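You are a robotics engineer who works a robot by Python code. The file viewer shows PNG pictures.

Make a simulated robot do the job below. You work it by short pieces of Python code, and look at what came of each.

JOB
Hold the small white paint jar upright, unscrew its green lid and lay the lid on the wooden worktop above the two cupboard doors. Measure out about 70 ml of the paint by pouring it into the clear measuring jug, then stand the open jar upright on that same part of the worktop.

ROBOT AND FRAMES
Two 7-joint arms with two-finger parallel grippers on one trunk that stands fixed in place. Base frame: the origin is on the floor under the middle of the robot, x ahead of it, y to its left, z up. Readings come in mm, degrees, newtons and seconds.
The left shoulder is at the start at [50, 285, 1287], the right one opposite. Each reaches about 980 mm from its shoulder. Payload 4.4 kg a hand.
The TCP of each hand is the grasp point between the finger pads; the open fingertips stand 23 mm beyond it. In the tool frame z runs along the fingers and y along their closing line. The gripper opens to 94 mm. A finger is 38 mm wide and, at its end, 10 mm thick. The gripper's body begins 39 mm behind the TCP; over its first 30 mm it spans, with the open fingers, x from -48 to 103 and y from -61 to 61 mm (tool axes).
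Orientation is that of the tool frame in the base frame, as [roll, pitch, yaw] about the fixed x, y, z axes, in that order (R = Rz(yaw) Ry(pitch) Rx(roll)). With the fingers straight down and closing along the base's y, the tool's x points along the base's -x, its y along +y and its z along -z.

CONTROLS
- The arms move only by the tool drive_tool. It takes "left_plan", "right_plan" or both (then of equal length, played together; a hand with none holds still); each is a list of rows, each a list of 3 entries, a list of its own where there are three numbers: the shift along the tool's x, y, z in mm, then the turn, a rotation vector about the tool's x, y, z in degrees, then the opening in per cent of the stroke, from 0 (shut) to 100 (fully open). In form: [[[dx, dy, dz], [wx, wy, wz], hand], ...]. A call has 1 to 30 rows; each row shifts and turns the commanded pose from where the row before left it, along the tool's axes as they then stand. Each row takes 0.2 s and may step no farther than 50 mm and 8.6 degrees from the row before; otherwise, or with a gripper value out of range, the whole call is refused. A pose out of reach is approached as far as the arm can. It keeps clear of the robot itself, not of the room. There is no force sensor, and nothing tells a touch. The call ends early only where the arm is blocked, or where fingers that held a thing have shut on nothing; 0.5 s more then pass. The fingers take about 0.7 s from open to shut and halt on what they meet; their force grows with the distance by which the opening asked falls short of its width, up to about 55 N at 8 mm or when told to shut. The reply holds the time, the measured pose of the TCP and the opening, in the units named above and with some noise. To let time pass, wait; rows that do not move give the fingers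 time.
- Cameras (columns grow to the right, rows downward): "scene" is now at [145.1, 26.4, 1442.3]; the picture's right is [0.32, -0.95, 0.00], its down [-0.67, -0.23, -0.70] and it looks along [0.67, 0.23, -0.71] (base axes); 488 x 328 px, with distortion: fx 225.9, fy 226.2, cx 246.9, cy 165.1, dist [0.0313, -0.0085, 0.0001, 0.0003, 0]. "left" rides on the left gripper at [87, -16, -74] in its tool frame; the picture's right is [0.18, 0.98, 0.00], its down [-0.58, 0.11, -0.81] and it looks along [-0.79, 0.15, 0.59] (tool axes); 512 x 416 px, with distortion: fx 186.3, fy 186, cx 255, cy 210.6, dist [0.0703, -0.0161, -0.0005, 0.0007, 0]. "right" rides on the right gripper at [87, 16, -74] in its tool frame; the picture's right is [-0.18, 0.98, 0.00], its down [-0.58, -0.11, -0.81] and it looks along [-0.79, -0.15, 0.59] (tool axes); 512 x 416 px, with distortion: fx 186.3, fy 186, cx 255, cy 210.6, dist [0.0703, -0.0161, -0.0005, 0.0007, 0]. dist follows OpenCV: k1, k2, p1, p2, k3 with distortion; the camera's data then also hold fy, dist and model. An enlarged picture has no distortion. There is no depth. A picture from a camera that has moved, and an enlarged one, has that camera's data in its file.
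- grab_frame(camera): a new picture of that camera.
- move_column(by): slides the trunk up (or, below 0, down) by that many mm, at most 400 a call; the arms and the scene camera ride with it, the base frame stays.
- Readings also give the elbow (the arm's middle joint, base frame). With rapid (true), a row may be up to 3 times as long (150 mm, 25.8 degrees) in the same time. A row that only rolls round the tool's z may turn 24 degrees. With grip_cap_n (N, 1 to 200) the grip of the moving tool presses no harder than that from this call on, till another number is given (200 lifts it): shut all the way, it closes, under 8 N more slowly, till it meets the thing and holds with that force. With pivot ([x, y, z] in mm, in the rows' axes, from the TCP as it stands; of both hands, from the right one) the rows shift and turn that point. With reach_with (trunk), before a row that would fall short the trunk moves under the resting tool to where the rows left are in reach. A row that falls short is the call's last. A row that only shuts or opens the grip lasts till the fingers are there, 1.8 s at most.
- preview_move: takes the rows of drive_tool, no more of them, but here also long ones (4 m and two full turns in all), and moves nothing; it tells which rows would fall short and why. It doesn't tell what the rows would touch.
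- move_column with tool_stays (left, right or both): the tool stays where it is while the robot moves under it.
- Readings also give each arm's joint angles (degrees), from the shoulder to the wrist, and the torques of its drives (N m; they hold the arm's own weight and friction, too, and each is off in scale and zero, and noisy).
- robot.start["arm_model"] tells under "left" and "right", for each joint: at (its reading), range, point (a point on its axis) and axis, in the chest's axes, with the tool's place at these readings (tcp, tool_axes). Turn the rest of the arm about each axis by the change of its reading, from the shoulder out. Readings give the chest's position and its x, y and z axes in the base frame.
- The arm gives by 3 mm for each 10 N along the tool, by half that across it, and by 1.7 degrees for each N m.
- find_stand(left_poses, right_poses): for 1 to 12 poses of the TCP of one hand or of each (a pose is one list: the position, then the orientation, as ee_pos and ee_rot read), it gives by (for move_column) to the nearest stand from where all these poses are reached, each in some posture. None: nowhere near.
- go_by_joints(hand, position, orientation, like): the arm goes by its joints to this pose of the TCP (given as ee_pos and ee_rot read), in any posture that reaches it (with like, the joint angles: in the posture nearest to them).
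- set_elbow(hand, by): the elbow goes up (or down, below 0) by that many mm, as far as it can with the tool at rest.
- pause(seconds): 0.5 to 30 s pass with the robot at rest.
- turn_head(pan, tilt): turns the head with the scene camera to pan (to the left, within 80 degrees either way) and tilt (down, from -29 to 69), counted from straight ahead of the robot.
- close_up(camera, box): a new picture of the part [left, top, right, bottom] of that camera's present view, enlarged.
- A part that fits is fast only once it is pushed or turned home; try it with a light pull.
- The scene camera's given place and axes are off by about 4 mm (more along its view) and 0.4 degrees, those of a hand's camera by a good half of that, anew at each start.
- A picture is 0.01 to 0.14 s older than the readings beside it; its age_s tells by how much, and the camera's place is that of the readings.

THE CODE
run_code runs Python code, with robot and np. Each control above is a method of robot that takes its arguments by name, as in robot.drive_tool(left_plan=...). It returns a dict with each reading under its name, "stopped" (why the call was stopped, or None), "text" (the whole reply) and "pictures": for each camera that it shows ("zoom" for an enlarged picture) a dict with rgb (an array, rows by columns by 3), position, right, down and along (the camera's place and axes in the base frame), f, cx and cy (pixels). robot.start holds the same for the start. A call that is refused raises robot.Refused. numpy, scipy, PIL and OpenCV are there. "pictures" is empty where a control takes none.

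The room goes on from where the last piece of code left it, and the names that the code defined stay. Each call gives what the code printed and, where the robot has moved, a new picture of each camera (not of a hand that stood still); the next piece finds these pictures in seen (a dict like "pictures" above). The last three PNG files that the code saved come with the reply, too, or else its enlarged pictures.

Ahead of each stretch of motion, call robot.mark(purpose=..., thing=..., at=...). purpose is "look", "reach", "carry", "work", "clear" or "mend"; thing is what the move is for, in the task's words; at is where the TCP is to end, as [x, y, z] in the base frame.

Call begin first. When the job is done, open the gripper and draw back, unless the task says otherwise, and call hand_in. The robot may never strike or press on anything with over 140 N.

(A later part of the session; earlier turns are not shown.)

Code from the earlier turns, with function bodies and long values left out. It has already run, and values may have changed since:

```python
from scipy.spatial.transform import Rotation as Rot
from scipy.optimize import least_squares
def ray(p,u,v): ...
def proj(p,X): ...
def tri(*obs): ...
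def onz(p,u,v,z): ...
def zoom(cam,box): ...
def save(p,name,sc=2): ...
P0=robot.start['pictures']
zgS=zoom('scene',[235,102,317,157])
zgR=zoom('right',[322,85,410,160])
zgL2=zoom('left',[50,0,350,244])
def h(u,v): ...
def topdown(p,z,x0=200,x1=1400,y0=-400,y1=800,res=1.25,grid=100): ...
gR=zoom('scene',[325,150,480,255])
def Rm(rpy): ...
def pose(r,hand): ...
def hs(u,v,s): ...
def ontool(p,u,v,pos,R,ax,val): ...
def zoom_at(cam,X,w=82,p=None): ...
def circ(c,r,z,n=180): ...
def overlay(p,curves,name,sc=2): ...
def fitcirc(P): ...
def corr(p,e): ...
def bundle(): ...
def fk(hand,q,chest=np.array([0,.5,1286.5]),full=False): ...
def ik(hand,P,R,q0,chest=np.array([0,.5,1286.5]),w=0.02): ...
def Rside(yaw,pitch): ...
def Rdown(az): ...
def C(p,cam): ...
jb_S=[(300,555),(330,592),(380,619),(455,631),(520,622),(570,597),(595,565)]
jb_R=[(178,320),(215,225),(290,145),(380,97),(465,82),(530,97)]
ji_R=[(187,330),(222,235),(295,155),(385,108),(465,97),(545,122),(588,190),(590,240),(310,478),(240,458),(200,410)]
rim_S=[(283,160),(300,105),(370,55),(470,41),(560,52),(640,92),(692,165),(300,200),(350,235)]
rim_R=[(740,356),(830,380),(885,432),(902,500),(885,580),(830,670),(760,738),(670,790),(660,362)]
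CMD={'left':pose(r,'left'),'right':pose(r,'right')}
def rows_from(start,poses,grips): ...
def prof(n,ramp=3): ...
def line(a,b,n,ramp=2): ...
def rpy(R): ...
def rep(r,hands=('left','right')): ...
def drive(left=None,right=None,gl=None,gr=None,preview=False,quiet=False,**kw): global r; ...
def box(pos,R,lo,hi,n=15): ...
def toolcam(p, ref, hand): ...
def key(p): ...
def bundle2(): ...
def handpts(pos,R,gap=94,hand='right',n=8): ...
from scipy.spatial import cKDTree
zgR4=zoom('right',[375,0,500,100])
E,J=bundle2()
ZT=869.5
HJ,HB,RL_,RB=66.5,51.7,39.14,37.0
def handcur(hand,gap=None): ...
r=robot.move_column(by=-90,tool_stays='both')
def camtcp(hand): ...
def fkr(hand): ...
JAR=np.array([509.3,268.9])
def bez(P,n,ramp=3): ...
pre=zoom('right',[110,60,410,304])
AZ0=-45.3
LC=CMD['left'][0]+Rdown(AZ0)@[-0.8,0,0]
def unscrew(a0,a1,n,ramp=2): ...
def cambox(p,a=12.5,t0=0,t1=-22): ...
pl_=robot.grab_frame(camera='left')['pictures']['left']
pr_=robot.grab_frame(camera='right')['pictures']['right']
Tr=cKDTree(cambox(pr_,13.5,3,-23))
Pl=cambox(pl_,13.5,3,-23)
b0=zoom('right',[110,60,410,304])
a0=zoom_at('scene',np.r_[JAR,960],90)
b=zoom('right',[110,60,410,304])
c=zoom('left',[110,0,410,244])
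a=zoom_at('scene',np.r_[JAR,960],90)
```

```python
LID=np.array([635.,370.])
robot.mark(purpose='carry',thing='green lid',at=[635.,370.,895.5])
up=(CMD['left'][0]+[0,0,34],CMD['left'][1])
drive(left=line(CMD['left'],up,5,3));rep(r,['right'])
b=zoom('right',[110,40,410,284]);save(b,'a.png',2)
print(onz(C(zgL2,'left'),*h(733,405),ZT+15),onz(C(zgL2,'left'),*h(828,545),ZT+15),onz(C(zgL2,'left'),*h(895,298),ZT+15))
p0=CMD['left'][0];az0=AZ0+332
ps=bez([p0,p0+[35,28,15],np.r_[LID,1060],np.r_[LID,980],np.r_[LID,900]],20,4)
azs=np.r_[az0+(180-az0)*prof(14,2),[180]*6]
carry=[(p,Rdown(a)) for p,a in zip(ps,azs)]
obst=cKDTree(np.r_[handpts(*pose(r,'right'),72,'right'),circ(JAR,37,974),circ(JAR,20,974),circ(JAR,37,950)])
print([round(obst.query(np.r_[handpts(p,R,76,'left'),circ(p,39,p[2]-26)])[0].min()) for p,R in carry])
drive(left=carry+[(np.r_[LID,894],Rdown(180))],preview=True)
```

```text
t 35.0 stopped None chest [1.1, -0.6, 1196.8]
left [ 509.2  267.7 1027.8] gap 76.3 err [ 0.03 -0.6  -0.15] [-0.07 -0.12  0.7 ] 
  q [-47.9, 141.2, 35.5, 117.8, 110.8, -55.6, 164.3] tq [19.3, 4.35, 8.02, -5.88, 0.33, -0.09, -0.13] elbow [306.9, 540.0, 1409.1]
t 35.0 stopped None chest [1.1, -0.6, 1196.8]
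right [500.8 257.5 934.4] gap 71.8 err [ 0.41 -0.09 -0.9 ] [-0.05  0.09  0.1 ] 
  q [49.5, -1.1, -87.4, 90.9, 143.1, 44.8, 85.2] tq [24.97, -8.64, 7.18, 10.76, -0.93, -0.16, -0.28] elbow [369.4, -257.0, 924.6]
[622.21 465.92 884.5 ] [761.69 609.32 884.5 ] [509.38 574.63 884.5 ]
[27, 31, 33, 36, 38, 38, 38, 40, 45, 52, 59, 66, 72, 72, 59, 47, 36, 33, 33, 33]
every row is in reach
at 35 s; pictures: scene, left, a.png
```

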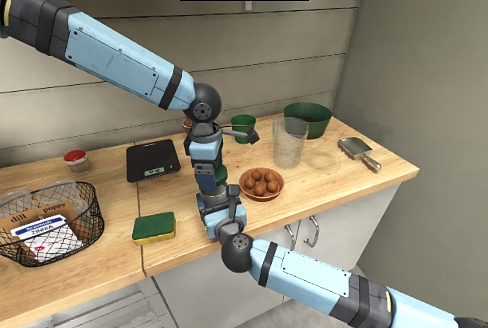

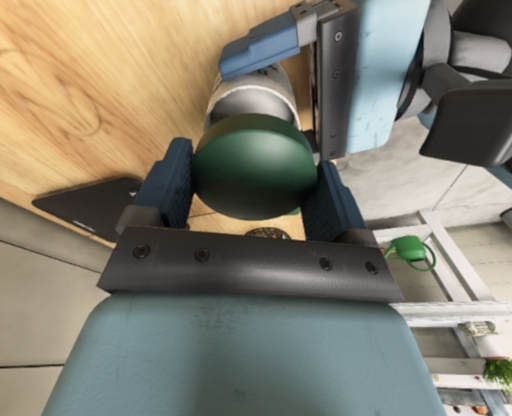

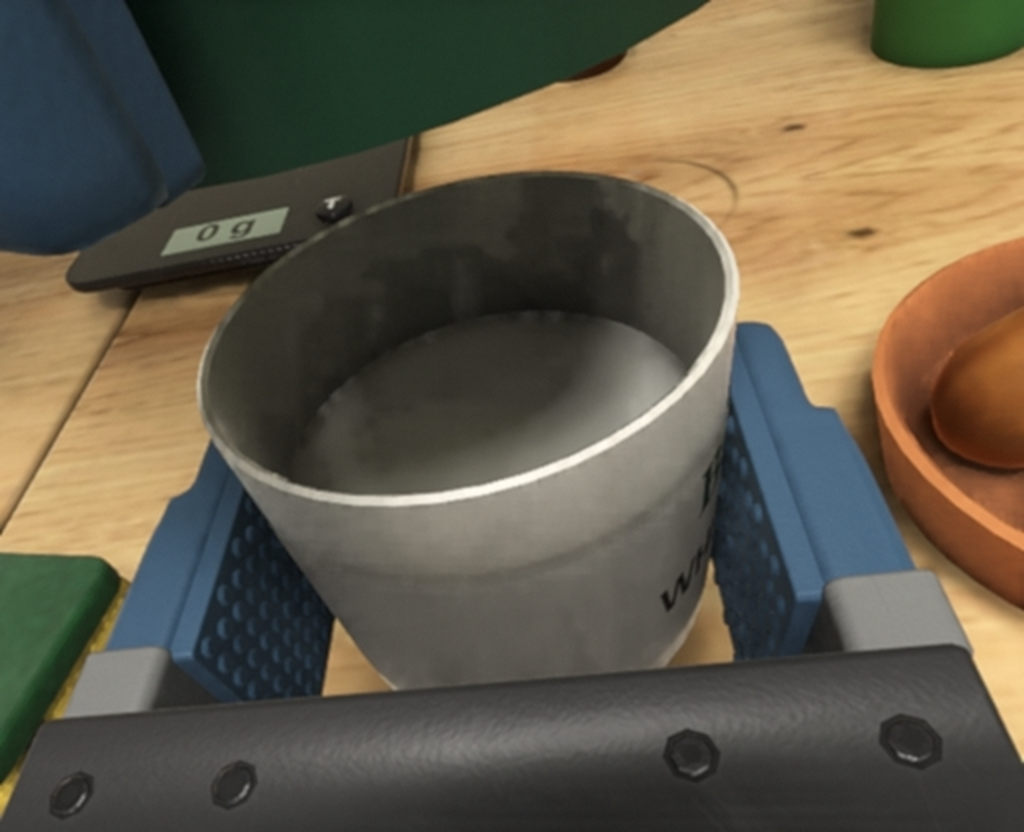

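```python
LID=np.array([642.,365.])
ps=bez([p0,p0+[35,28,15],np.r_[LID,1060],np.r_[LID,975],np.r_[LID,898]],20,4)
carry=[(p,Rdown(a)) for p,a in zip(ps,azs)]
robot.mark(purpose='carry',thing='green lid',at=[642.,365.,895.5])
drive(left=carry+[(np.r_[LID,896.],Rdown(180))]);print(r['text'].count('out of reach'))
print(pose(r,'left')[0],camtcp('left'),fkr('left'))
a=zoom_at('scene',np.r_[LID,890],82);b=zoom_at('right',np.r_[LID,890],120)
cur=[circ(LID,RL_,ZT),circ(LID,RL_,ZT+14.8)]
overlay(C(a,'scene'),cur,'a.png');overlay(C(b,'right'),cur,'b.png')
```

```text
t 39.6 stopped None chest [1.1, -0.6, 1197.3]
left [641.2 365.  895.9] gap 76.3 err [-0.8  0.  -0.1] [ 0.1 -0.1  0.1] 
  q [-66.7, 145.2, 30.4, 89.1, 116.7, -47.6, 33.6] tq [24.91, 3.49, 7.41, -5.47, 0.22, 0.07, 0.08] elbow [380.6, 517.3, 1320.9]
0
[641.2 365.  895.9] [641.9  364.68 896.88] [642.62 364.9  893.94]
at 40 s; pictures: scene, left, a.png, b.png
```

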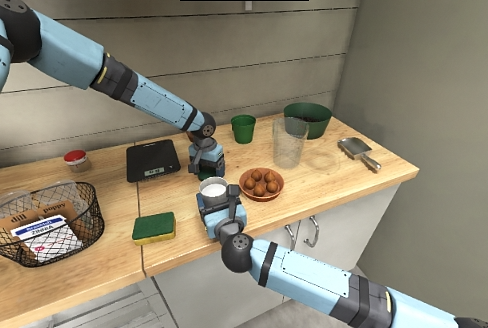

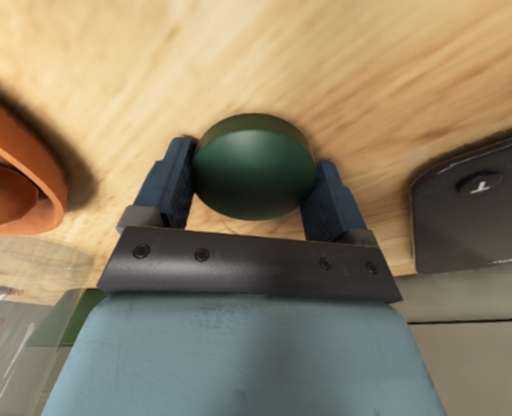

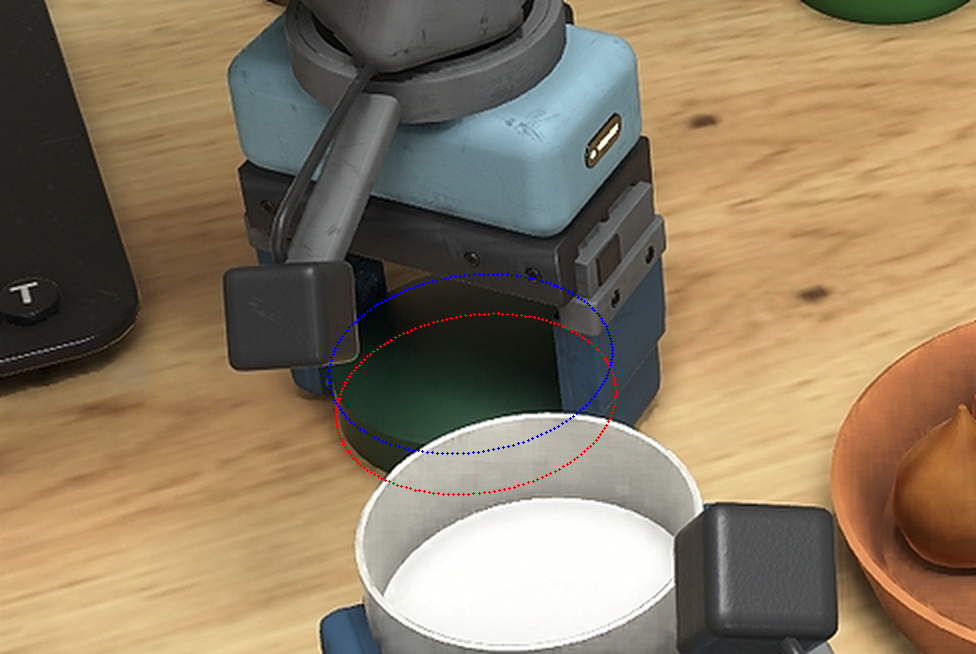

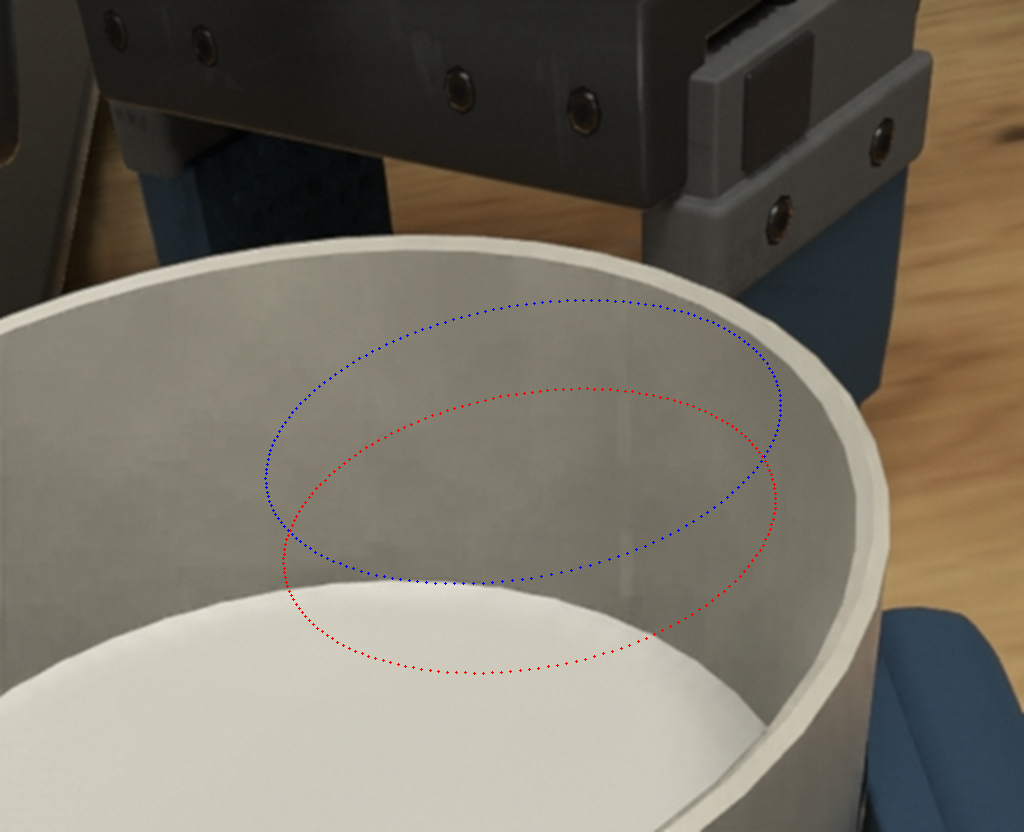

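```python
def predcam(hand,pos,R):
    t=toolcam(P0[hand],P0[hand],hand);q=dict(t);q['position']=pos+R@t['position']
    for k in('right','down','along'): q[k]=R@t[k]
    return q
park=np.array([660.,400.,1000.])
for az in (150,160,170,175,180,185):
    uv=proj(predcam('left',park,Rdown(az)),circ([815,145],50,875));print(az,uv.min(0),uv.max(0))
robot.mark(purpose='clear',thing='green lid',at=list(map(float,park)))
drive(left=[CMD['left']],gl=96)
p0=CMD['left'][0]
ps=bez([p0,p0+[0,0,80],park],7,3)
drive(left=[(p,Rdown(180)) for p in ps],gl=100)
zjar=zoom_at('scene',np.r_[JAR,960],82);zjarR=zoom('right',[150,60,350,223]);zlid=zoom_at('scene',np.r_[LID,880],82)
save(zjar,'a.png');save(zjarR,'b.png');save(zlid,'c.png')
```

```text
150 [130.23 209.85] [186.75 236.82]
160 [ 95.05 196.28] [161.03 228.46]
170 [ 52.5  176.24] [132.63 216.79]
175 [ 27.53 162.82] [117.07 209.33]
180 [ -0.38 146.4 ] [100.35 200.5 ]
185 [-31.28 126.31] [ 82.26 190.04]
t 40.6 stopped None chest [1.2, -0.6, 1197.3]
left [641.5 365.  895.7] gap 90.4 err [-0.5  0.  -0.3] [ 0.1 -0.1  0.1] 
  q [-66.7, 145.2, 30.4, 89.1, 116.7, -47.6, 33.6] tq [24.49, 2.62, 7.01, -6.13, 0.32, -0.08, 0.02] elbow [379.3, 515.6, 1319.4]
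t 42.4 stopped None chest [1.1, -0.6, 1197.3]
left [ 660.2  400.5 1001.4] gap 93.9 err [0.2 0.5 1.4] [ 0.1 -0.1  0. ] 
  q [-57.9, 140.9, 32.4, 87.3, 120.5, -58.9, 26.9] tq [23.01, 6.44, 8.72, -7.0, 0.31, 0.01, -0.07] elbow [340.0, 541.0, 1359.7]
at 42 s; pictures: scene, left, a.png, b.png, c.png
```

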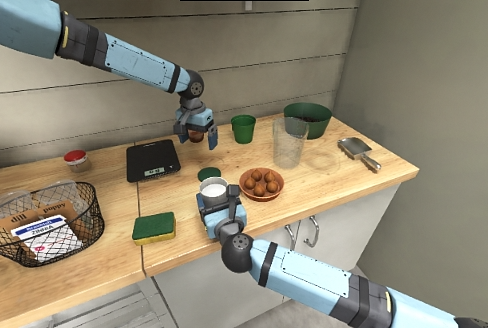

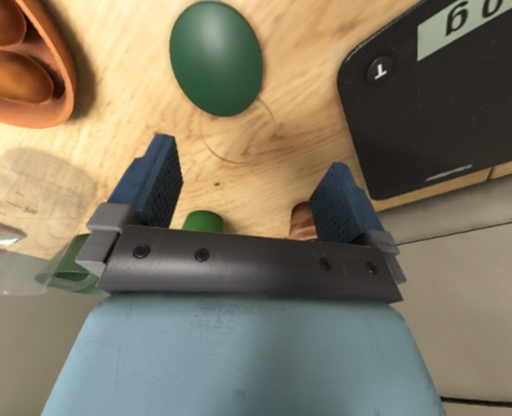

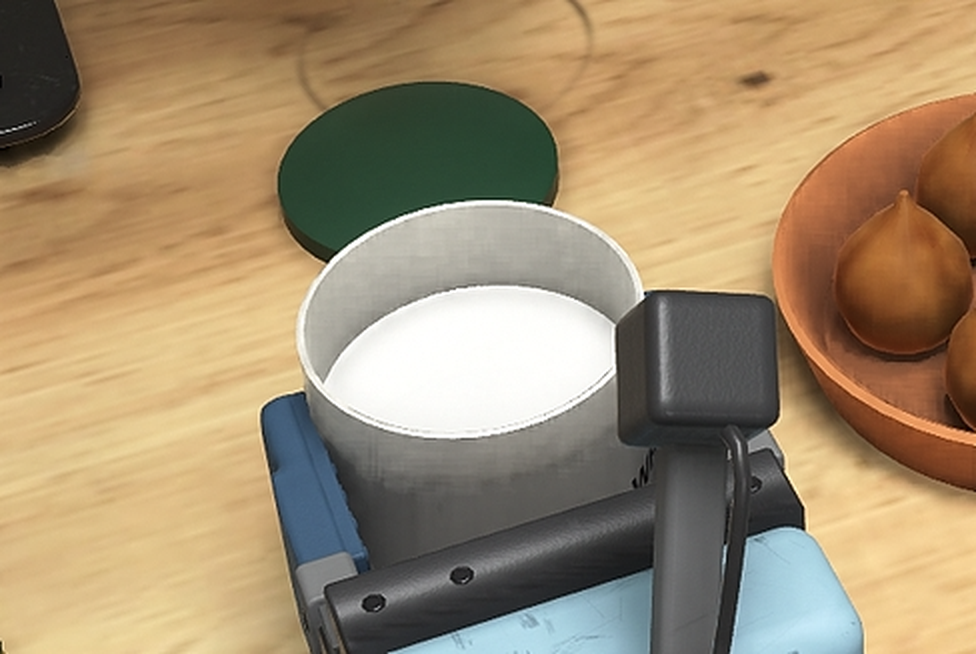

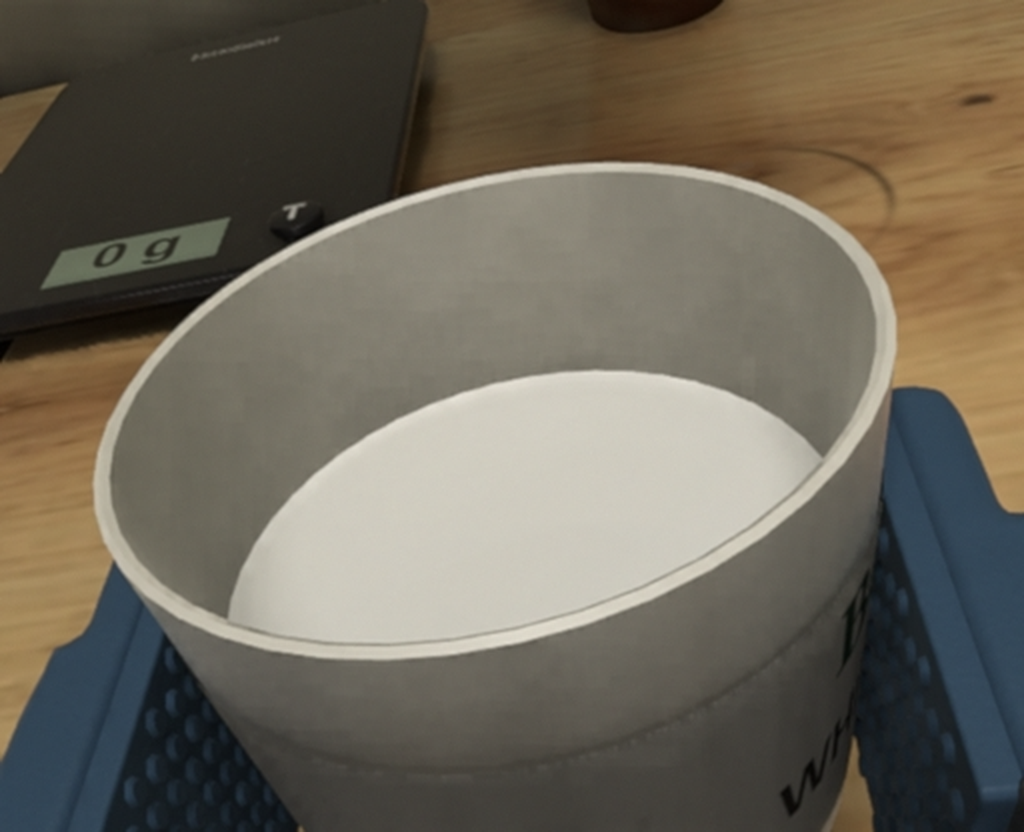

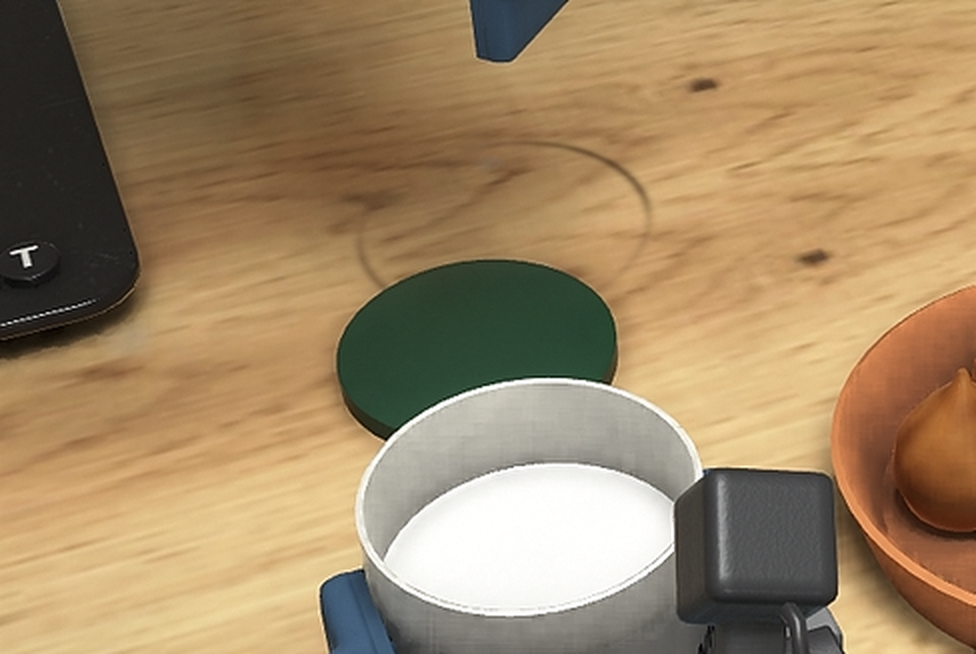

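```python
from scipy.ndimage import map_coordinates,gaussian_filter1d
def edges(p,X,w=4,sign=0,chan=None):
    g=np.array(p['rgb'],float);g=g.mean(2) if chan is None else g@np.array(chan,float)
    uv=proj(p,X);t=np.gradient(uv,axis=0);t/=np.linalg.norm(t,axis=1)[:,None];n=np.c_[-t[:,1],t[:,0]]
    s=np.arange(-w,w+.01,.1);out=[]
    for c,nn in zip(uv,n):
        q=c+s[:,None]*nn;v=gaussian_filter1d(map_coordinates(g,[q[:,1],q[:,0]],order=1,mode='nearest'),5,order=1,mode='nearest')
        v=np.abs(v) if sign==0 else v*sign;out.append(q[np.argmax(v)])
    return np.array(out)
rimO=[(94,485),(125,385),(230,281),(400,196),(610,161),(750,180),(850,235),(896,330),(875,425),(790,520),(640,603),(390,659),(230,641),(130,577)]
rimI=[(111,485),(140,393),(240,290),(400,208),(610,173),(750,193),(840,246),(876,330),(858,412),(780,503),(635,588),(390,643),(235,624),(145,567)]
lev=[(232,600),(265,525),(330,463),(420,410),(510,379),(600,370),(690,381),(760,407),(815,450)]
rimOS=[(297,325),(325,262),(400,213),(490,198),(580,215),(630,258),(590,395),(530,428),(450,438),(370,424),(315,385)]
levS=[(326,380),(360,332),(420,297),(500,285),(570,297),(610,322)]
qR=C(zjarR,'right');qS=C(zjar,'scene')
for z in (972,974,976):
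    print(z,'R',fitcirc([onz(qR,*h(*q),z) for q in rimO]),fitcirc([onz(qR,*h(*q),z) for q in rimI]),'S',fitcirc([onz(qS,*h(*q),z) for q in rimOS]))
def cylz(p,uv,c,rad,far=True):
    o,d=ray(p,*uv);a=d[:2]@d[:2];b=(o[:2]-c)@d[:2];cc=((o[:2]-c)**2).sum()-rad**2
    t=(-b+(1 if far else -1)*np.sqrt(max(b*b-a*cc,0)))/a;return o[2]+t*d[2]
for z in (974,):
    c,ri,_=fitcirc([onz(qR,*h(*q),z) for q in rimI]);print([round(z-cylz(qR,h(*q),c,ri),1) for q in lev])
    c2,ro,_=fitcirc([onz(qS,*h(*q),z) for q in rimOS]);print([round(z-cylz(qS,h(*q),c2,ri),1) for q in levS])
zgS5=zoom_at('scene',[815,145,950],92);zgS5b=zoom_at('scene',[815,145,880],82);zgL5=zoom('left',[0,125,120,222]);zgL5b=zoom('left',[0,130,220,309])
save(zgS5,'a.png',2.5);save(zgL5,'b.png');save(zgL5b,'c.png')
```

```text
972 R (array([507.18, 263.09]), np.float64(34.626918398273986), np.float64(0.22141140157064038)) (array([506.9 , 262.52]), np.float64(32.734721793525836), np.float64(0.1698609913365875)) S (array([508.42, 265.32]), np.float64(36.92277904588035), np.float64(0.3008194161200415))
974 R (array([505.24, 260.25]), np.float64(33.119199914496996), np.float64(0.2117707497855365)) (array([504.98, 259.7 ]), np.float64(31.309392962880622), np.float64(0.16246493739477602)) S (array([506.6 , 264.14]), np.float64(36.73467459536292), np.float64(0.2992868805841712))
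976 R (array([503.3, 257.4]), np.float64(31.61148143071687), np.float64(0.20213009800042936)) (array([503.05, 256.88]), np.float64(29.8840641322377), np.float64(0.15506888345295639)) S (array([504.78, 262.95]), np.float64(36.54657014486436), np.float64(0.29775434504828385))
[np.float64(21.4), np.float64(21.2), np.float64(21.8), np.float64(21.9), np.float64(21.7), np.float64(21.8), np.float64(21.9), np.float64(21.8), np.float64(21.7)]
[np.float64(11.5), np.float64(19.4), np.float64(20.5), np.float64(21.2), np.float64(20.2), np.float64(18.2)]
at 42 s; pictures: a.png, b.png, c.png
```

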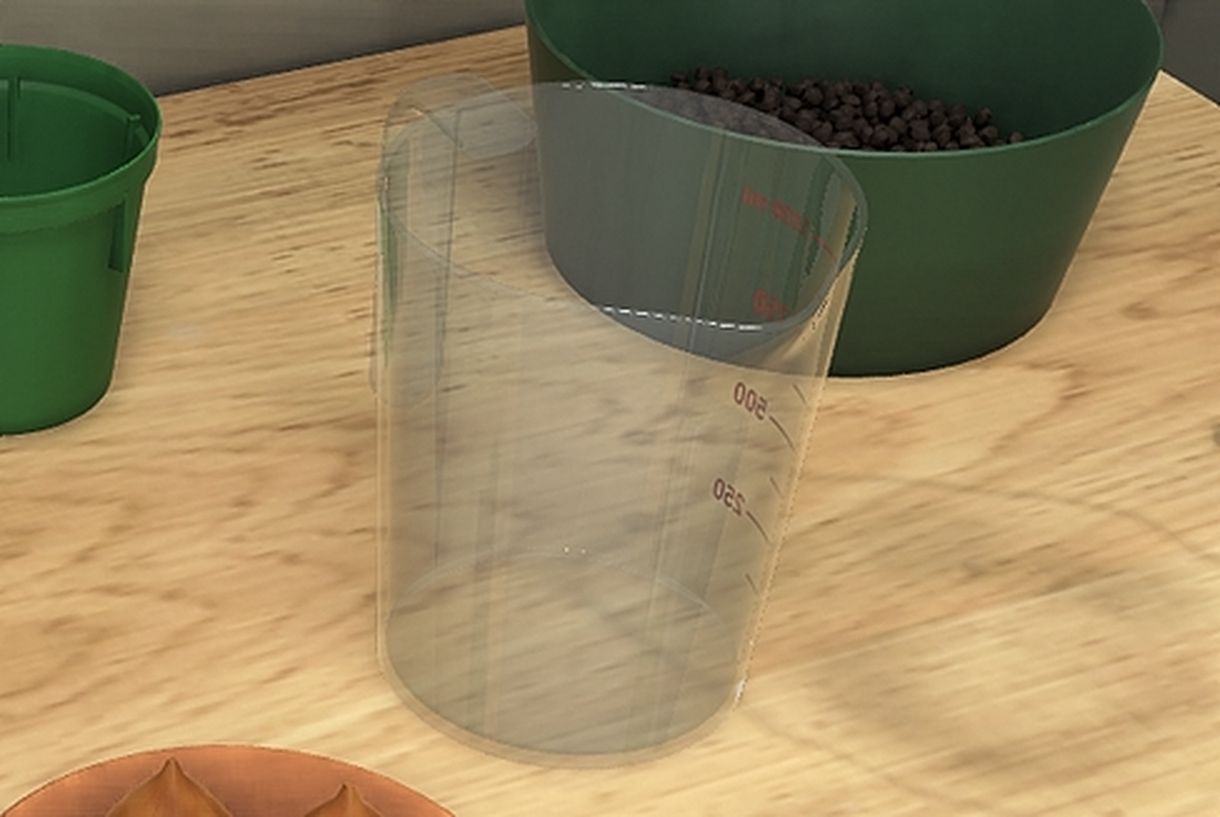

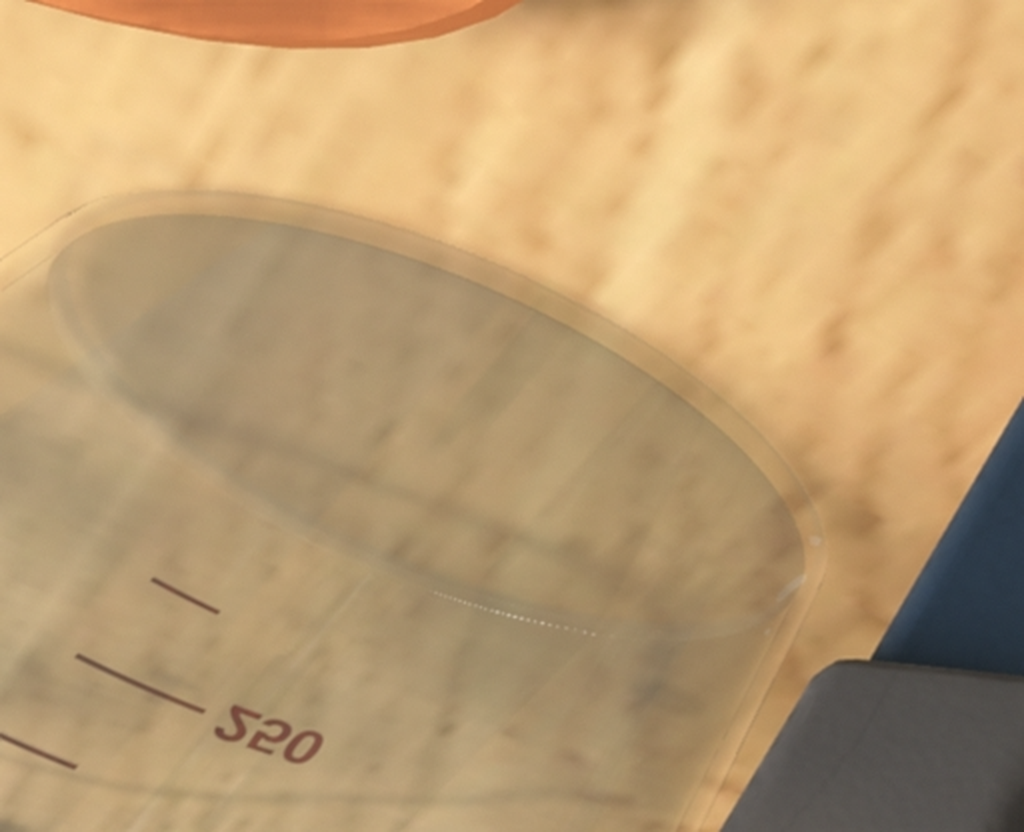

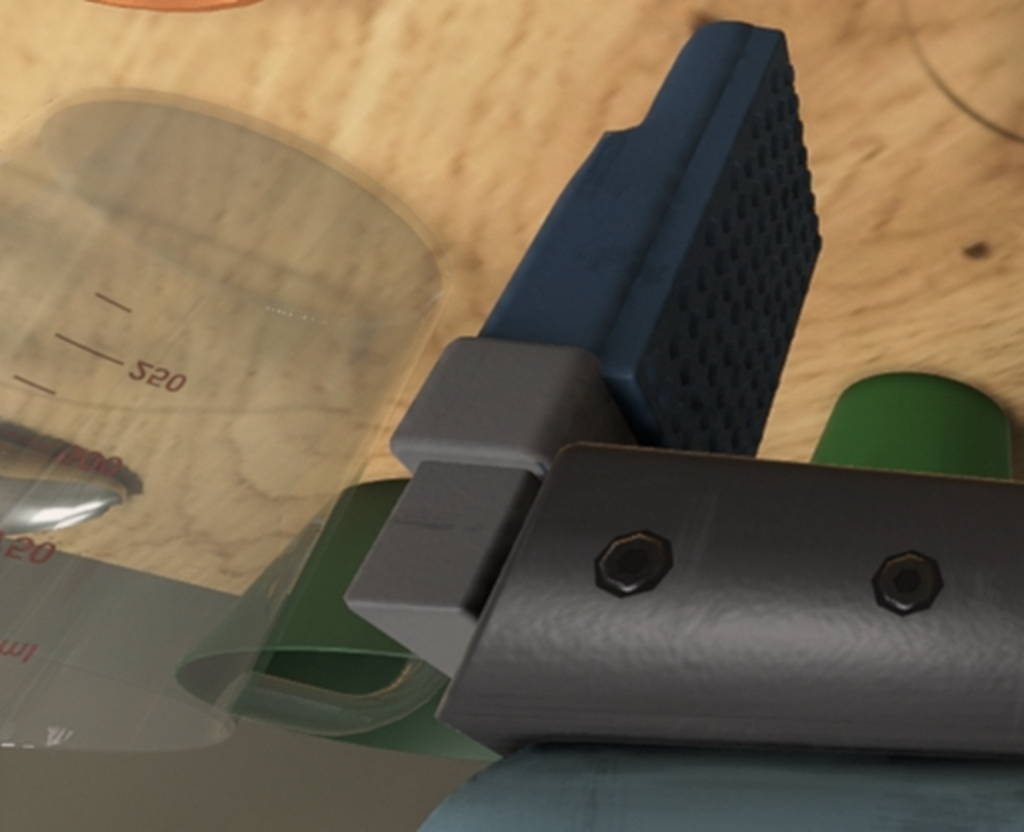

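```python
JC=[('scene',zgS5,[hs(*q,2.5) for q in [(385,690),(430,733),(500,760),(580,769),(660,758),(720,725)]],'base'),
('scene',zgS5,[hs(*q,2.5) for q in [(386,645),(400,688),(440,722),(500,745),(580,755),(660,741),(715,708),(736,665),(700,600),(640,568),(560,555),(470,566),(410,600)]],'floor'),
('scene',zgS5,[hs(*q,2.5) for q in [(378,180),(400,135),(470,97),(570,81),(680,90),(780,120),(850,170),(868,215),(400,230),(450,264)]],'rim'),
('left',zgL5,[h(*q) for q in [(110,195),(200,190),(330,208),(470,255),(620,330),(740,420),(810,500)]],'base'),
('left',zgL5,[h(*q) for q in [(50,280),(85,232),(190,214),(330,233),(470,280),(600,345),(720,430),(795,520),(803,580),(760,622),(600,635),(435,593),(250,500),(100,385)]],'floor'),
('right',zgR4,[h(*q) for q in [(97,420),(150,467),(260,493),(380,498),(520,485),(640,452),(710,400)]],'floor'),
('right',zgR,[h(*q) for q in jb_R],'base'),('right',zgR,[h(*q) for q in ji_R],'floor'),('right',zgR,[h(*q) for q in rim_R],'rim'),
('scene',zgS,[h(*q) for q in jb_S],'base'),('scene',zgS,[h(*q) for q in rim_S],'rim')]
ks=sorted({key(o[1]) for o in JC})
def resj(x):
    c=x[:2];rb,rf,zf,rr,zr=x[2:7];dK=dict(zip(ks,x[7:].reshape(-1,3)));out=[x[7:]/1.2]
    for cam,p,pts,k in JC:
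        q=corr(p,E[cam]+np.r_[dK[key(p)],0,0,0]);z,rad={'base':(ZT,rb),'floor':(ZT+zf,rf),'rim':(ZT+zr,rr)}[k]
        out.append(np.array([np.linalg.norm(onz(q,*uv,z)[:2]-c)-rad for uv in pts])/.6)
    return np.concatenate(out)
s=least_squares(resj,np.r_[815,145,50,48,3,59,143,np.zeros(3*len(ks))]);print(s.x[:7],2*s.cost,len(s.fun),s.x[7:].reshape(-1,3))
JUG=s.x[:2].copy();GRB,GRF,GZF,GRR,GZR=s.x[2:7];DK=dict(zip(ks,s.x[7:].reshape(-1,3)))
def CJ(p,cam): return corr(p,E[cam]+np.r_[DK.get(key(p),np.zeros(3)),0,0,0])
slope=(GRR-2-GRF)/(GZR-GZF)
def jugvol(z):
    hh=z-ZT-GZF;r2=GRF+slope*hh;return np.pi*hh/3*(GRF**2+GRF*r2+r2**2)/1000
def jugz(p,uv,far,off=0):
    z=ZT+10
    for _ in range(5): z=cylz(p,uv,JUG,GRF+slope*(z-ZT-GZF)+off,far)
    return z
for nm,uv in [(125,(185,595)),(250,(140,686)),(375,(38,752))]:
    z=jugz(CJ(zgL5,'left'),h(*uv),True,2.2);print(nm,z-ZT,jugvol(z))
cur=[circ(JUG,GRB,ZT),circ(JUG,GRF,ZT+GZF),circ(JUG,GRR,ZT+GZR)]
overlay(CJ(zgS5,'scene'),cur,'a.png',2.5);overlay(CJ(zgL5,'left'),cur,'b.png')
RI,HI=35.0,58.0
xs=np.linspace(-RI,RI,2001)
def vrem(th,head=0): 
    t=np.radians(th);return np.trapezoid(np.clip(HI+head/np.cos(t)-(RI-xs)*np.tan(t),0,HI)*2*np.sqrt(RI**2-xs**2),xs)/1000
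V0=np.pi*RI**2*(HI-24.4)/1000
for th in range(34,66,3): print(th,round(V0-vrem(th),1),round(V0-vrem(th,2),1))
```

```text
[818.97 145.46  49.93  47.57   2.43  59.73 144.17] 188.5956001428233 114 [[-1.3  -0.68 -1.98]
 [-0.35 -0.45 -0.11]
 [ 1.08 -0.29 -0.67]
 [-0.17 -1.38  2.8 ]
 [ 0.21 -2.29  0.59]]
125 19.670691505454442 125.78716847941968
250 35.919628688918124 250.29042441684152
375 51.26981354411521 373.3650050523421
34 -3.0 -12.3
37 7.6 -2.0
40 19.1 9.1
43 31.0 21.0
46 42.3 32.7
49 52.9 43.6
52 62.6 53.8
55 71.5 63.2
58 79.7 71.8
61 87.1 79.7
64 94.0 87.0
at 42 s; pictures: a.png, b.png
```

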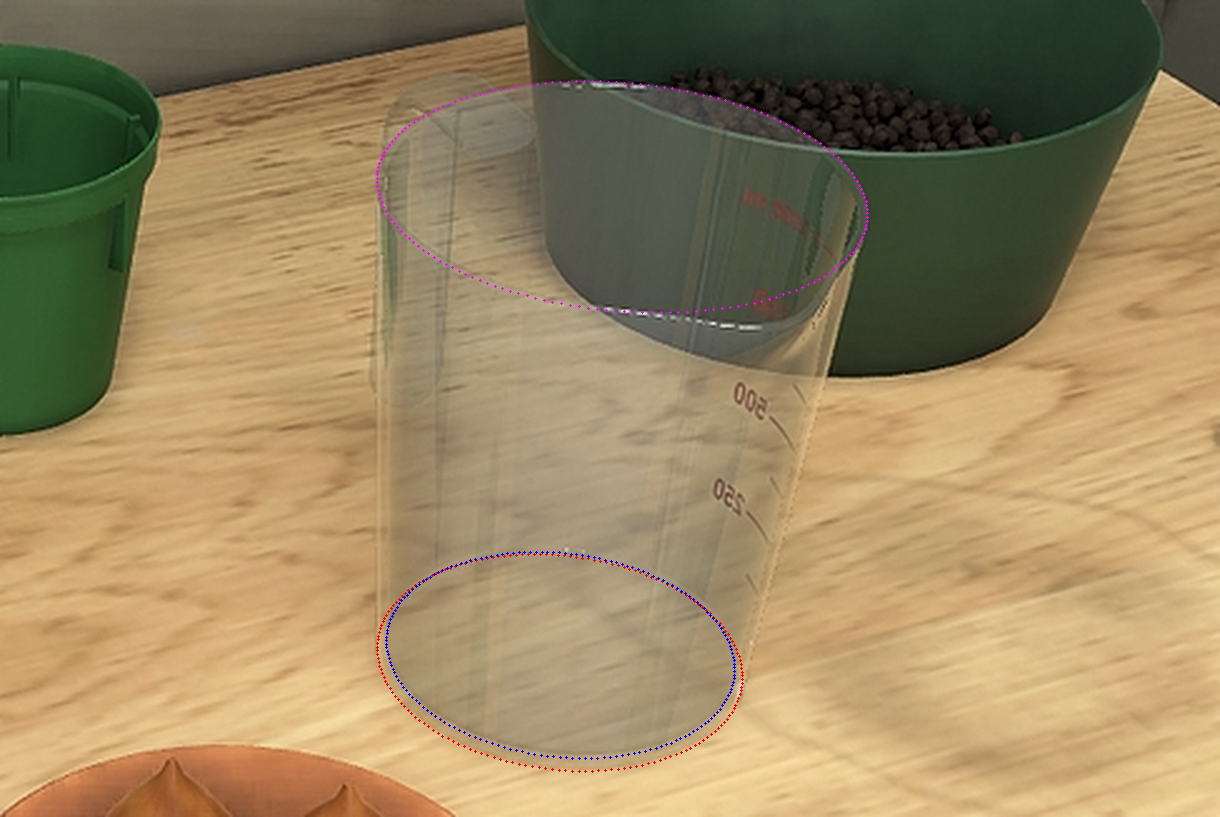

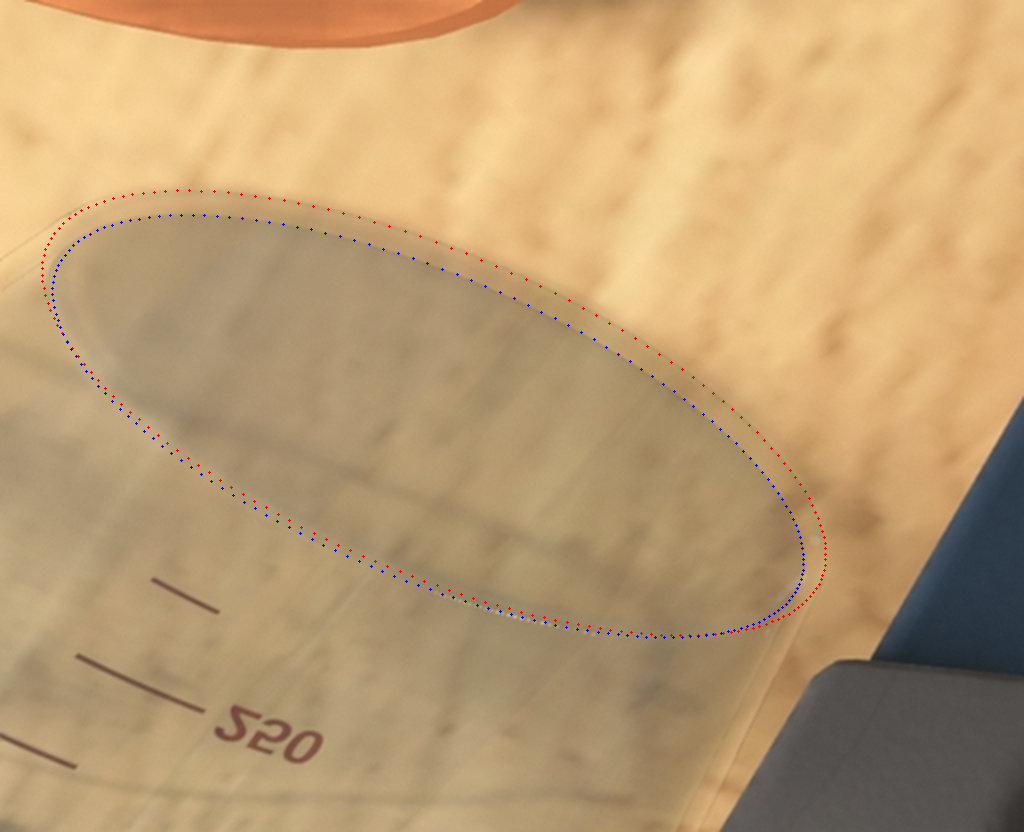

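```python
LIP=np.array([35.2,0,50.5]);YAW=42.;uy=np.array([np.cos(np.radians(YAW)),np.sin(np.radians(YAW)),0])
def pourpose(th):
    R=Rside(YAW,th);lip=np.r_[JUG,ZT+GZR+60.5*np.cos(np.radians(th))+9]-2*uy
    return (lip-R@LIP,R)
def jarpts(p,R):
    a=np.linspace(0,2*np.pi,60);return np.concatenate([p+np.c_[np.full(60,x),rr*np.sin(a),13.5+rr*np.cos(a)]@R.T for x,rr in((-25.3,37),(-25.3,25),(-25.3,12),(0,37),(35.2,37))])
sp=np.r_[JUG+np.array([-0.72,-0.69])*70,ZT+GZR]
jugT=cKDTree(np.concatenate([circ(JUG,GRR-0.068*d,ZT+GZR-d) for d in range(0,140,5)]+[circ(sp[:2]+[7,7],12,sp[2])]))
leftT=cKDTree(handpts(*pose(r,'left'),94,'left'))
p0=CMD['right'][0];pe=pourpose(24)[0];n=19
ps=bez([p0,p0+[25,-20,110],pe+[-110,45,20],pe],n,5)
ss=prof(n,5)
toJug=[(p,Rside(45+(YAW-45)*s,24*max(0,(s-.45)/.55)**1.5)) for p,s in zip(ps,ss)]
tl=[pourpose(t) for t in range(28,64,4)]
q=np.array(r['right_joint angles']);ch=np.array(r['chest position'])
for p,R in (toJug+tl)[::2]:
    P=np.r_[handpts(p,R,72),jarpts(p,R)];q,e=ik('right',p,R,q,ch)
    print(p.round(),round(jugT.query(P)[0].min()),round(leftT.query(P)[0].min()),q.round(),round(e,1),fk('right',q,ch,True)[2][3].round())
x=drive(right=toJug+tl,preview=True)
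if 'every row' in x['text'] and min(jugT.query(np.r_[handpts(p,R,72),jarpts(p,R)])[0].min() for p,R in toJug)>8:
    robot.mark(purpose='carry',thing='open paint jar',at=list(map(float,pe)))
    drive(right=toJug)
    a=zoom_at('scene',[800,130,985],150)
    overlay(CJ(a,'scene'),cur+[jarpts(*pose(r,'right'))],'a.png',2.5)
```

```text
[501. 257. 940.] 229 114 [ 50.  -1. -87.  91. 143.  45.  85.] 0.0 [ 372. -258.  927.]
[508. 252. 960.] 219 100 [ 52.  -0. -86.  93. 147.  46.  83.] 0.0 [ 381. -262.  938.]
[528. 238. 993.] 195 90 [ 55.   1. -85.  95. 152.  46.  81.] 0.0 [ 398. -274.  960.]
[ 558.  219. 1023.] 160 95 [ 59.   3. -83.  96. 157.  45.  80.] 0.0 [ 413. -291.  984.]
[ 595.  196. 1045.] 120 101 [ 63.   6. -82.  95. 161.  42.  80.] 0.0 [ 425. -311. 1007.]
[ 636.  172. 1061.] 80 119 [  97.    4. -116.   93.  164.   46.  123.] 1.6 [ 469. -299. 1238.]
[ 681.  147. 1069.] 42 143 [ 121.  -13. -147.   88.  164.   43.  167.] 2.3 [ 410. -183. 1391.]
[ 727.  124. 1071.] 19 169 [ 119.  -10. -147.   82.  163.   30.  167.] 0.0 [ 419. -205. 1385.]
[ 759.  109. 1068.] 17 191 [ 118.   -8. -147.   77.  160.   20.  168.] 0.0 [ 426. -216. 1375.]
[ 773.  104. 1066.] 17 201 [ 117.   -8. -147.   74.  159.   15.  168.] 0.0 [ 429. -219. 1369.]
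[ 772.  103. 1071.] 16 201 [ 118.   -9. -147.   72.  164.    4.  166.] 1.0 [ 423. -212. 1379.]
[ 772.  103. 1075.] 11 201 [ 119.  -10. -147.   69.  159.   -7.  172.] 3.0 [ 420. -205. 1383.]
[ 773.  104. 1077.] 9 200 [ 119.  -11. -147.   64.  159.  -18.  172.] 3.7 [ 418. -195. 1381.]
[ 775.  106. 1079.] 10 199 [ 118.  -13. -147.   58.  160.  -30.  172.] 4.3 [ 420. -183. 1372.]
right hand would fall short: row 11, 12, 13, 14, 15, 16, 17, 18, 20, 21, 22, 23, 24, 25, 26, 27, 28 (row 11: joint 5 at its end (1 is at the shoulder); short by 8.0 mm and 1.0 degrees; another posture of the arm reaches the last pose; with reach_with the robot looks for a place from which the rows are in reach)
at 42 s; pictures: scene
```

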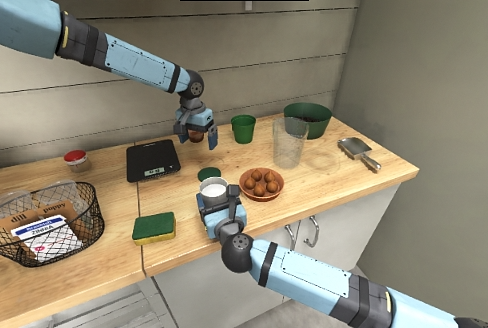

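```python
def tiltR(yaw,phi,th):
    a=np.radians(yaw+phi);return Rot.from_rotvec(np.radians(th)*np.array([-np.sin(a),np.cos(a),0])).as_matrix()@Rside(yaw,0)
def pourpose(th,yaw,phi):
    R=tiltR(yaw,phi,th);f=np.radians(phi);L=np.array([35.2,-37*np.sin(f),13.5+37*np.cos(f)]);a=np.radians(yaw+phi)
    lip=np.r_[JUG-2*np.array([np.cos(a),np.sin(a)]),ZT+GZR+60.5*np.cos(np.radians(th))+10]
    return (lip-R@L,R)
def mkpath(yaw,phi,n=19):
    p0=CMD['right'][0];pe=pourpose(24,yaw,phi)[0]
    ps=bez([p0,p0+[25,-20,110],pe+[-110,45,20],pe],n,5)
    return [(p,tiltR(45+(yaw-45)*s,phi,24*max(0,(s-.45)/.55)**1.5)) for p,s in zip(ps,prof(n,5))],[pourpose(t,yaw,phi) for t in range(29,65,5)]
for yaw,phi in [(20,0),(0,0),(-15,0),(20,30),(10,30),(0,30),(20,-30),(10,-30),(0,-30),(10,45)]:
    A,B=mkpath(yaw,phi);print(yaw,phi,end=': ');drive(right=A+B,preview=True)
```

```text
20 0: right hand would fall short: row 13, 14, 15, 16, 17, 18, 19, 20, 21, 22, 23, 24, 25, 26, 27 (row 13: the arm would meet the robot's body; short by 14.0 mm and 2.0 degrees; another posture of the arm reaches the last pose; with reach_with the robot looks for a place from which the rows are in reach)
0 0: right hand would fall short: row 22, 23, 24, 25, 26, 27 (row 22: the arm would meet the robot's body; short by 2.0 mm and 4.0 degrees; another posture of the arm reaches the last pose; with reach_with the robot looks for a place from which the rows are in reach)
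-15 0: right hand would fall short: row 22, 23, 24, 25, 26, 27 (row 22: the arm would meet the robot's body; short by 2.0 mm and 5.0 degrees; another posture of the arm reaches the last pose; with reach_with the robot looks for a place from which the rows are in reach)
20 30: right hand would fall short: row 13, 14, 15, 16, 17, 18, 19, 20, 21, 22, 23, 24, 25, 26, 27 (row 13: joint 5 at its end (1 is at the shoulder); short by 25.0 mm and 3.0 degrees; another posture of the arm reaches the last pose; with reach_with the robot looks for a place from which the rows are in reach)
10 30: right hand would fall short: row 24, 25, 26, 27 (row 24: the arm would meet the robot's body; short by 1.0 mm and 5.0 degrees; another posture of the arm reaches the last pose; with reach_with the robot looks for a place from which the rows are in reach)
0 30: right hand would fall short: row 25, 26, 27 (row 25: the arm would meet the robot's body; short by 2.0 mm and 4.0 degrees; another posture of the arm reaches the last pose; with reach_with the robot looks for a place from which the rows are in reach)
20 -30: right hand would fall short: row 14, 15, 16, 17, 18, 19, 20, 21, 22, 23, 24, 25, 26, 27 (row 14: the arm would meet the robot's body; short by 11.0 mm and 2.0 degrees; another posture of the arm reaches the last pose; with reach_with the robot looks for a place from which the rows are in reach)
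10 -30: right hand would fall short: row 21, 22, 23, 24, 25, 26, 27 (row 21: the arm would meet the robot's body; short by 3.0 mm and 5.0 degrees; another posture of the arm reaches the last pose; with reach_with the robot looks for a place from which the rows are in reach)
0 -30: right hand would fall short: row 22, 23, 24, 25, 26, 27 (row 22: the arm would meet the robot's body; short by 2.0 mm and 5.0 degrees; another posture of the arm reaches the last pose; with reach_with the robot looks for a place from which the rows are in reach)
10 45: every row is in reach
at 42 s; pictures: scene
```

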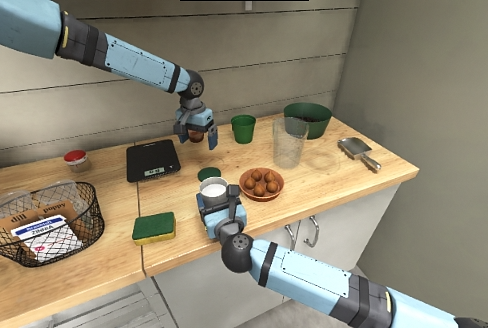

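```python
for yaw,phi in [(10,45),(0,45),(-10,45),(-10,40),(0,50)]:
    A,B=mkpath(yaw,phi);print(yaw,phi,end=': ');drive(right=A+B,preview=True)
    q=np.array(r['right_joint angles'])
    for i,(p,R) in enumerate(A+B):
        P=np.r_[handpts(p,R,72),jarpts(p,R)];q,e=ik('right',p,R,q,ch)
        if i in(8,13,16,18,20,22,24,26): print('  ',p.round(),round(jugT.query(P)[0].min()),round(leftT.query(P)[0].min()),q.round(),round(e,1),fk('right',q,ch,True)[2][3].round())
```

```text
10 45: every row is in reach
   [ 597.  196. 1045.] 121 102 [ 58.   1. -78.  94. 155.  58.  76.] 0.0 [ 409. -274.  977.]
   [ 709.  134. 1070.] 25 156 [ 56.  -1. -61.  84. 164.  59.  52.] 0.0 [ 403. -260.  969.]
   [ 764.  108. 1068.] 18 189 [ 54.  -7. -50.  75. 164.  60.  35.] 0.0 [ 394. -221.  963.]
   [ 777.  103. 1066.] 17 195 [ 54.  -8. -48.  72. 164.  61.  33.] 0.0 [ 396. -213.  968.]
   [ 777.  102. 1071.] 14 195 [ 53. -12. -41.  71. 164.  67.  18.] 0.0 [ 387. -182.  966.]
   [ 777.  102. 1074.] 11 193 [ 55. -16. -38.  68. 164.  73.   8.] 0.0 [ 388. -161.  978.]
   [ 778.  104. 1076.] 10 184 [ 57. -18. -37.  64. 164.  80.   1.] 0.0 [ 393. -145.  997.]
   [ 780.  107. 1077.] 10 167 [ 61. -20. -36.  58. 164.  85.  -5.] 0.0 [ 399. -130. 1020.]
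0 45: every row is in reach
   [ 594.  199. 1045.] 125 98 [ 56.  -1. -77.  93. 153.  63.  76.] 0.0 [ 403. -258.  969.]
   [ 703.  141. 1070.] 26 148 [ 63.  -1. -71.  82. 164.  70.  63.] 0.0 [ 427. -256. 1011.]
   [ 757.  116. 1068.] 18 174 [ 61.  -6. -61.  72. 164.  71.  50.] 0.0 [ 420. -225. 1005.]
   [ 771.  111. 1066.] 18 178 [ 61.  -7. -59.  69. 164.  72.  48.] 0.0 [ 420. -216. 1007.]
   [ 770.  110. 1071.] 16 177 [ 59. -11. -52.  67. 164.  76.  33.] 0.0 [ 410. -189. 1000.]
   [ 770.  110. 1074.] 11 168 [ 60. -15. -47.  64. 164.  81.  22.] 0.0 [ 406. -164. 1006.]
   [ 771.  111. 1076.] 10 152 [ 62. -18. -43.  59. 164.  86.  13.] 0.0 [ 405. -142. 1022.]
   [ 774.  114. 1077.] 11 135 [ 64. -21. -41.  53. 164.  91.   6.] 0.0 [ 407. -122. 1044.]
-10 45: every row is in reach
   [ 591.  203. 1045.] 127 94 [ 55.  -4. -77.  91. 150.  68.  75.] 0.0 [ 397. -240.  962.]
   [ 698.  149. 1070.] 29 140 [ 62.  -6. -70.  79. 159.  78.  65.] 0.0 [ 421. -225. 1007.]
   [ 752.  125. 1068.] 17 155 [ 65.  -9. -67.  67. 164.  81.  59.] 0.0 [ 429. -203. 1032.]
   [ 765.  120. 1066.] 18 153 [ 66. -10. -65.  63. 164.  81.  56.] 0.0 [ 428. -193. 1035.]
   [ 764.  119. 1071.] 15 143 [ 64. -13. -58.  62. 164.  85.  43.] 0.0 [ 419. -172. 1029.]
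   [ 764.  119. 1074.] 11 132 [ 64. -17. -52.  58. 164.  89.  32.] 0.0 [ 414. -149. 1034.]
   [ 766.  120. 1076.] 10 120 [ 65. -20. -47.  53. 164.  92.  23.] 0.0 [ 410. -126. 1048.]
   [ 769.  122. 1077.] 10 105 [ 68. -23. -44.  47. 164.  95.  15.] 4.3 [ 409. -109. 1065.]
-10 40: right hand would fall short: row 27 (row 27: the arm would meet the robot's body; short by 2.0 mm and 5.0 degrees; another posture of the arm reaches the last pose; with reach_with the robot looks for a place from which the rows are in reach)
   [ 590.  205. 1045.] 129 93 [ 55.  -4. -77.  91. 150.  68.  75.] 0.0 [ 397. -239.  962.]
   [ 696.  153. 1071.] 30 137 [ 62.  -6. -70.  78. 160.  78.  65.] 0.0 [ 420. -221. 1006.]
   [ 750.  129. 1068.] 17 152 [ 65. -10. -66.  67. 164.  81.  59.] 0.0 [ 426. -197. 1029.]
   [ 763.  123. 1066.] 17 151 [ 65. -11. -63.  63. 164.  82.  56.] 0.0 [ 425. -187. 1033.]
   [ 762.  123. 1071.] 14 141 [ 63. -15. -56.  61. 164.  85.  44.] 0.0 [ 416. -164. 1027.]
   [ 762.  123. 1075.] 11 130 [ 64. -18. -49.  57. 164.  89.  33.] 0.0 [ 410. -139. 1034.]
   [ 764.  124. 1077.] 10 118 [ 66. -22. -44.  51. 164.  93.  24.] 0.0 [ 407. -116. 1051.]
   [ 768.  126. 1077.] 10 105 [ 66. -23. -42.  49. 164.  96.  17.] 13.3 [ 407. -109. 1059.]
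0 50: every row is in reach
   [ 595.  198. 1045.] 123 99 [ 56.  -1. -77.  93. 153.  63.  76.] 0.0 [ 403. -259.  969.]
   [ 705.  139. 1070.] 25 151 [ 64.  -1. -72.  82. 164.  70.  64.] 0.0 [ 430. -260. 1017.]
   [ 760.  113. 1067.] 18 177 [ 62.  -5. -63.  72. 164.  71.  51.] 0.0 [ 424. -231. 1010.]
   [ 774.  108. 1065.] 18 180 [ 62.  -6. -62.  69. 164.  71.  48.] 0.0 [ 424. -223. 1013.]
   [ 773.  106. 1070.] 15 178 [ 60. -10. -54.  68. 164.  75.  34.] 0.0 [ 414. -199. 1004.]
   [ 773.  107. 1074.] 11 171 [ 60. -13. -50.  65. 164.  80.  22.] 0.0 [ 410. -176. 1007.]
   [ 774.  108. 1075.] 10 155 [ 62. -16. -47.  61. 164.  84.  12.] 0.0 [ 409. -155. 1020.]
   [ 777.  111. 1076.] 10 139 [ 64. -19. -45.  55. 164.  89.   5.] 0.0 [ 410. -135. 1038.]
at 42 s; pictures: scene
```

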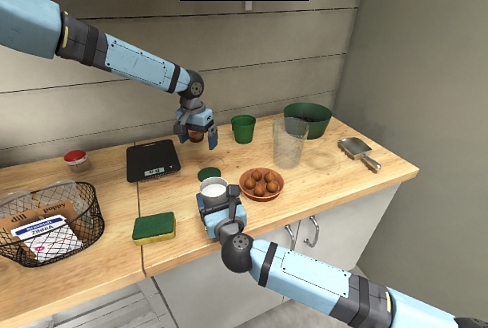

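```python
YAW,PHI=5,50
A,B=mkpath(YAW,PHI);x=drive(right=A+B,preview=True)
print(min(jugT.query(np.r_[handpts(p,R,72),jarpts(p,R)])[0].min() for p,R in A+B))
if 'every row' in x['text']:
    robot.mark(purpose='carry',thing='open paint jar',at=list(map(float,A[-1][0])))
    drive(right=A);print([l for l in r['text'].split('\n') if 'reach' in l or 'allow' in l])
    a=zoom_at('scene',[800,130,985],150)
    overlay(CJ(a,'scene'),cur+[jarpts(*pose(r,'right'))],'a.png',2.5)
    b=zoom('right',[0,20,400,345]);overlay(C(b,'right'),cur,'b.png',2)
```

```text
every row is in reach
9.174274160587379
t 46.7 stopped None chest [-0.2, 0.2, 1195.4]
right [ 777.2  104.8 1064.4] gap 71.8 err [-0.    0.96 -0.96] [-0.01  0.16 -0.13] 
  q [55.1, -9.2, -49.3, 70.2, 158.7, 63.7, 36.2] tq [32.07, -7.33, 3.36, 12.05, -0.86, -0.76, -0.34] elbow [396.0, -205.6, 970.8]
["right joints allow a turn about the tool's z of: [50.0, -210.0]"]
at 48 s; pictures: scene, right, a.png, b.png
```

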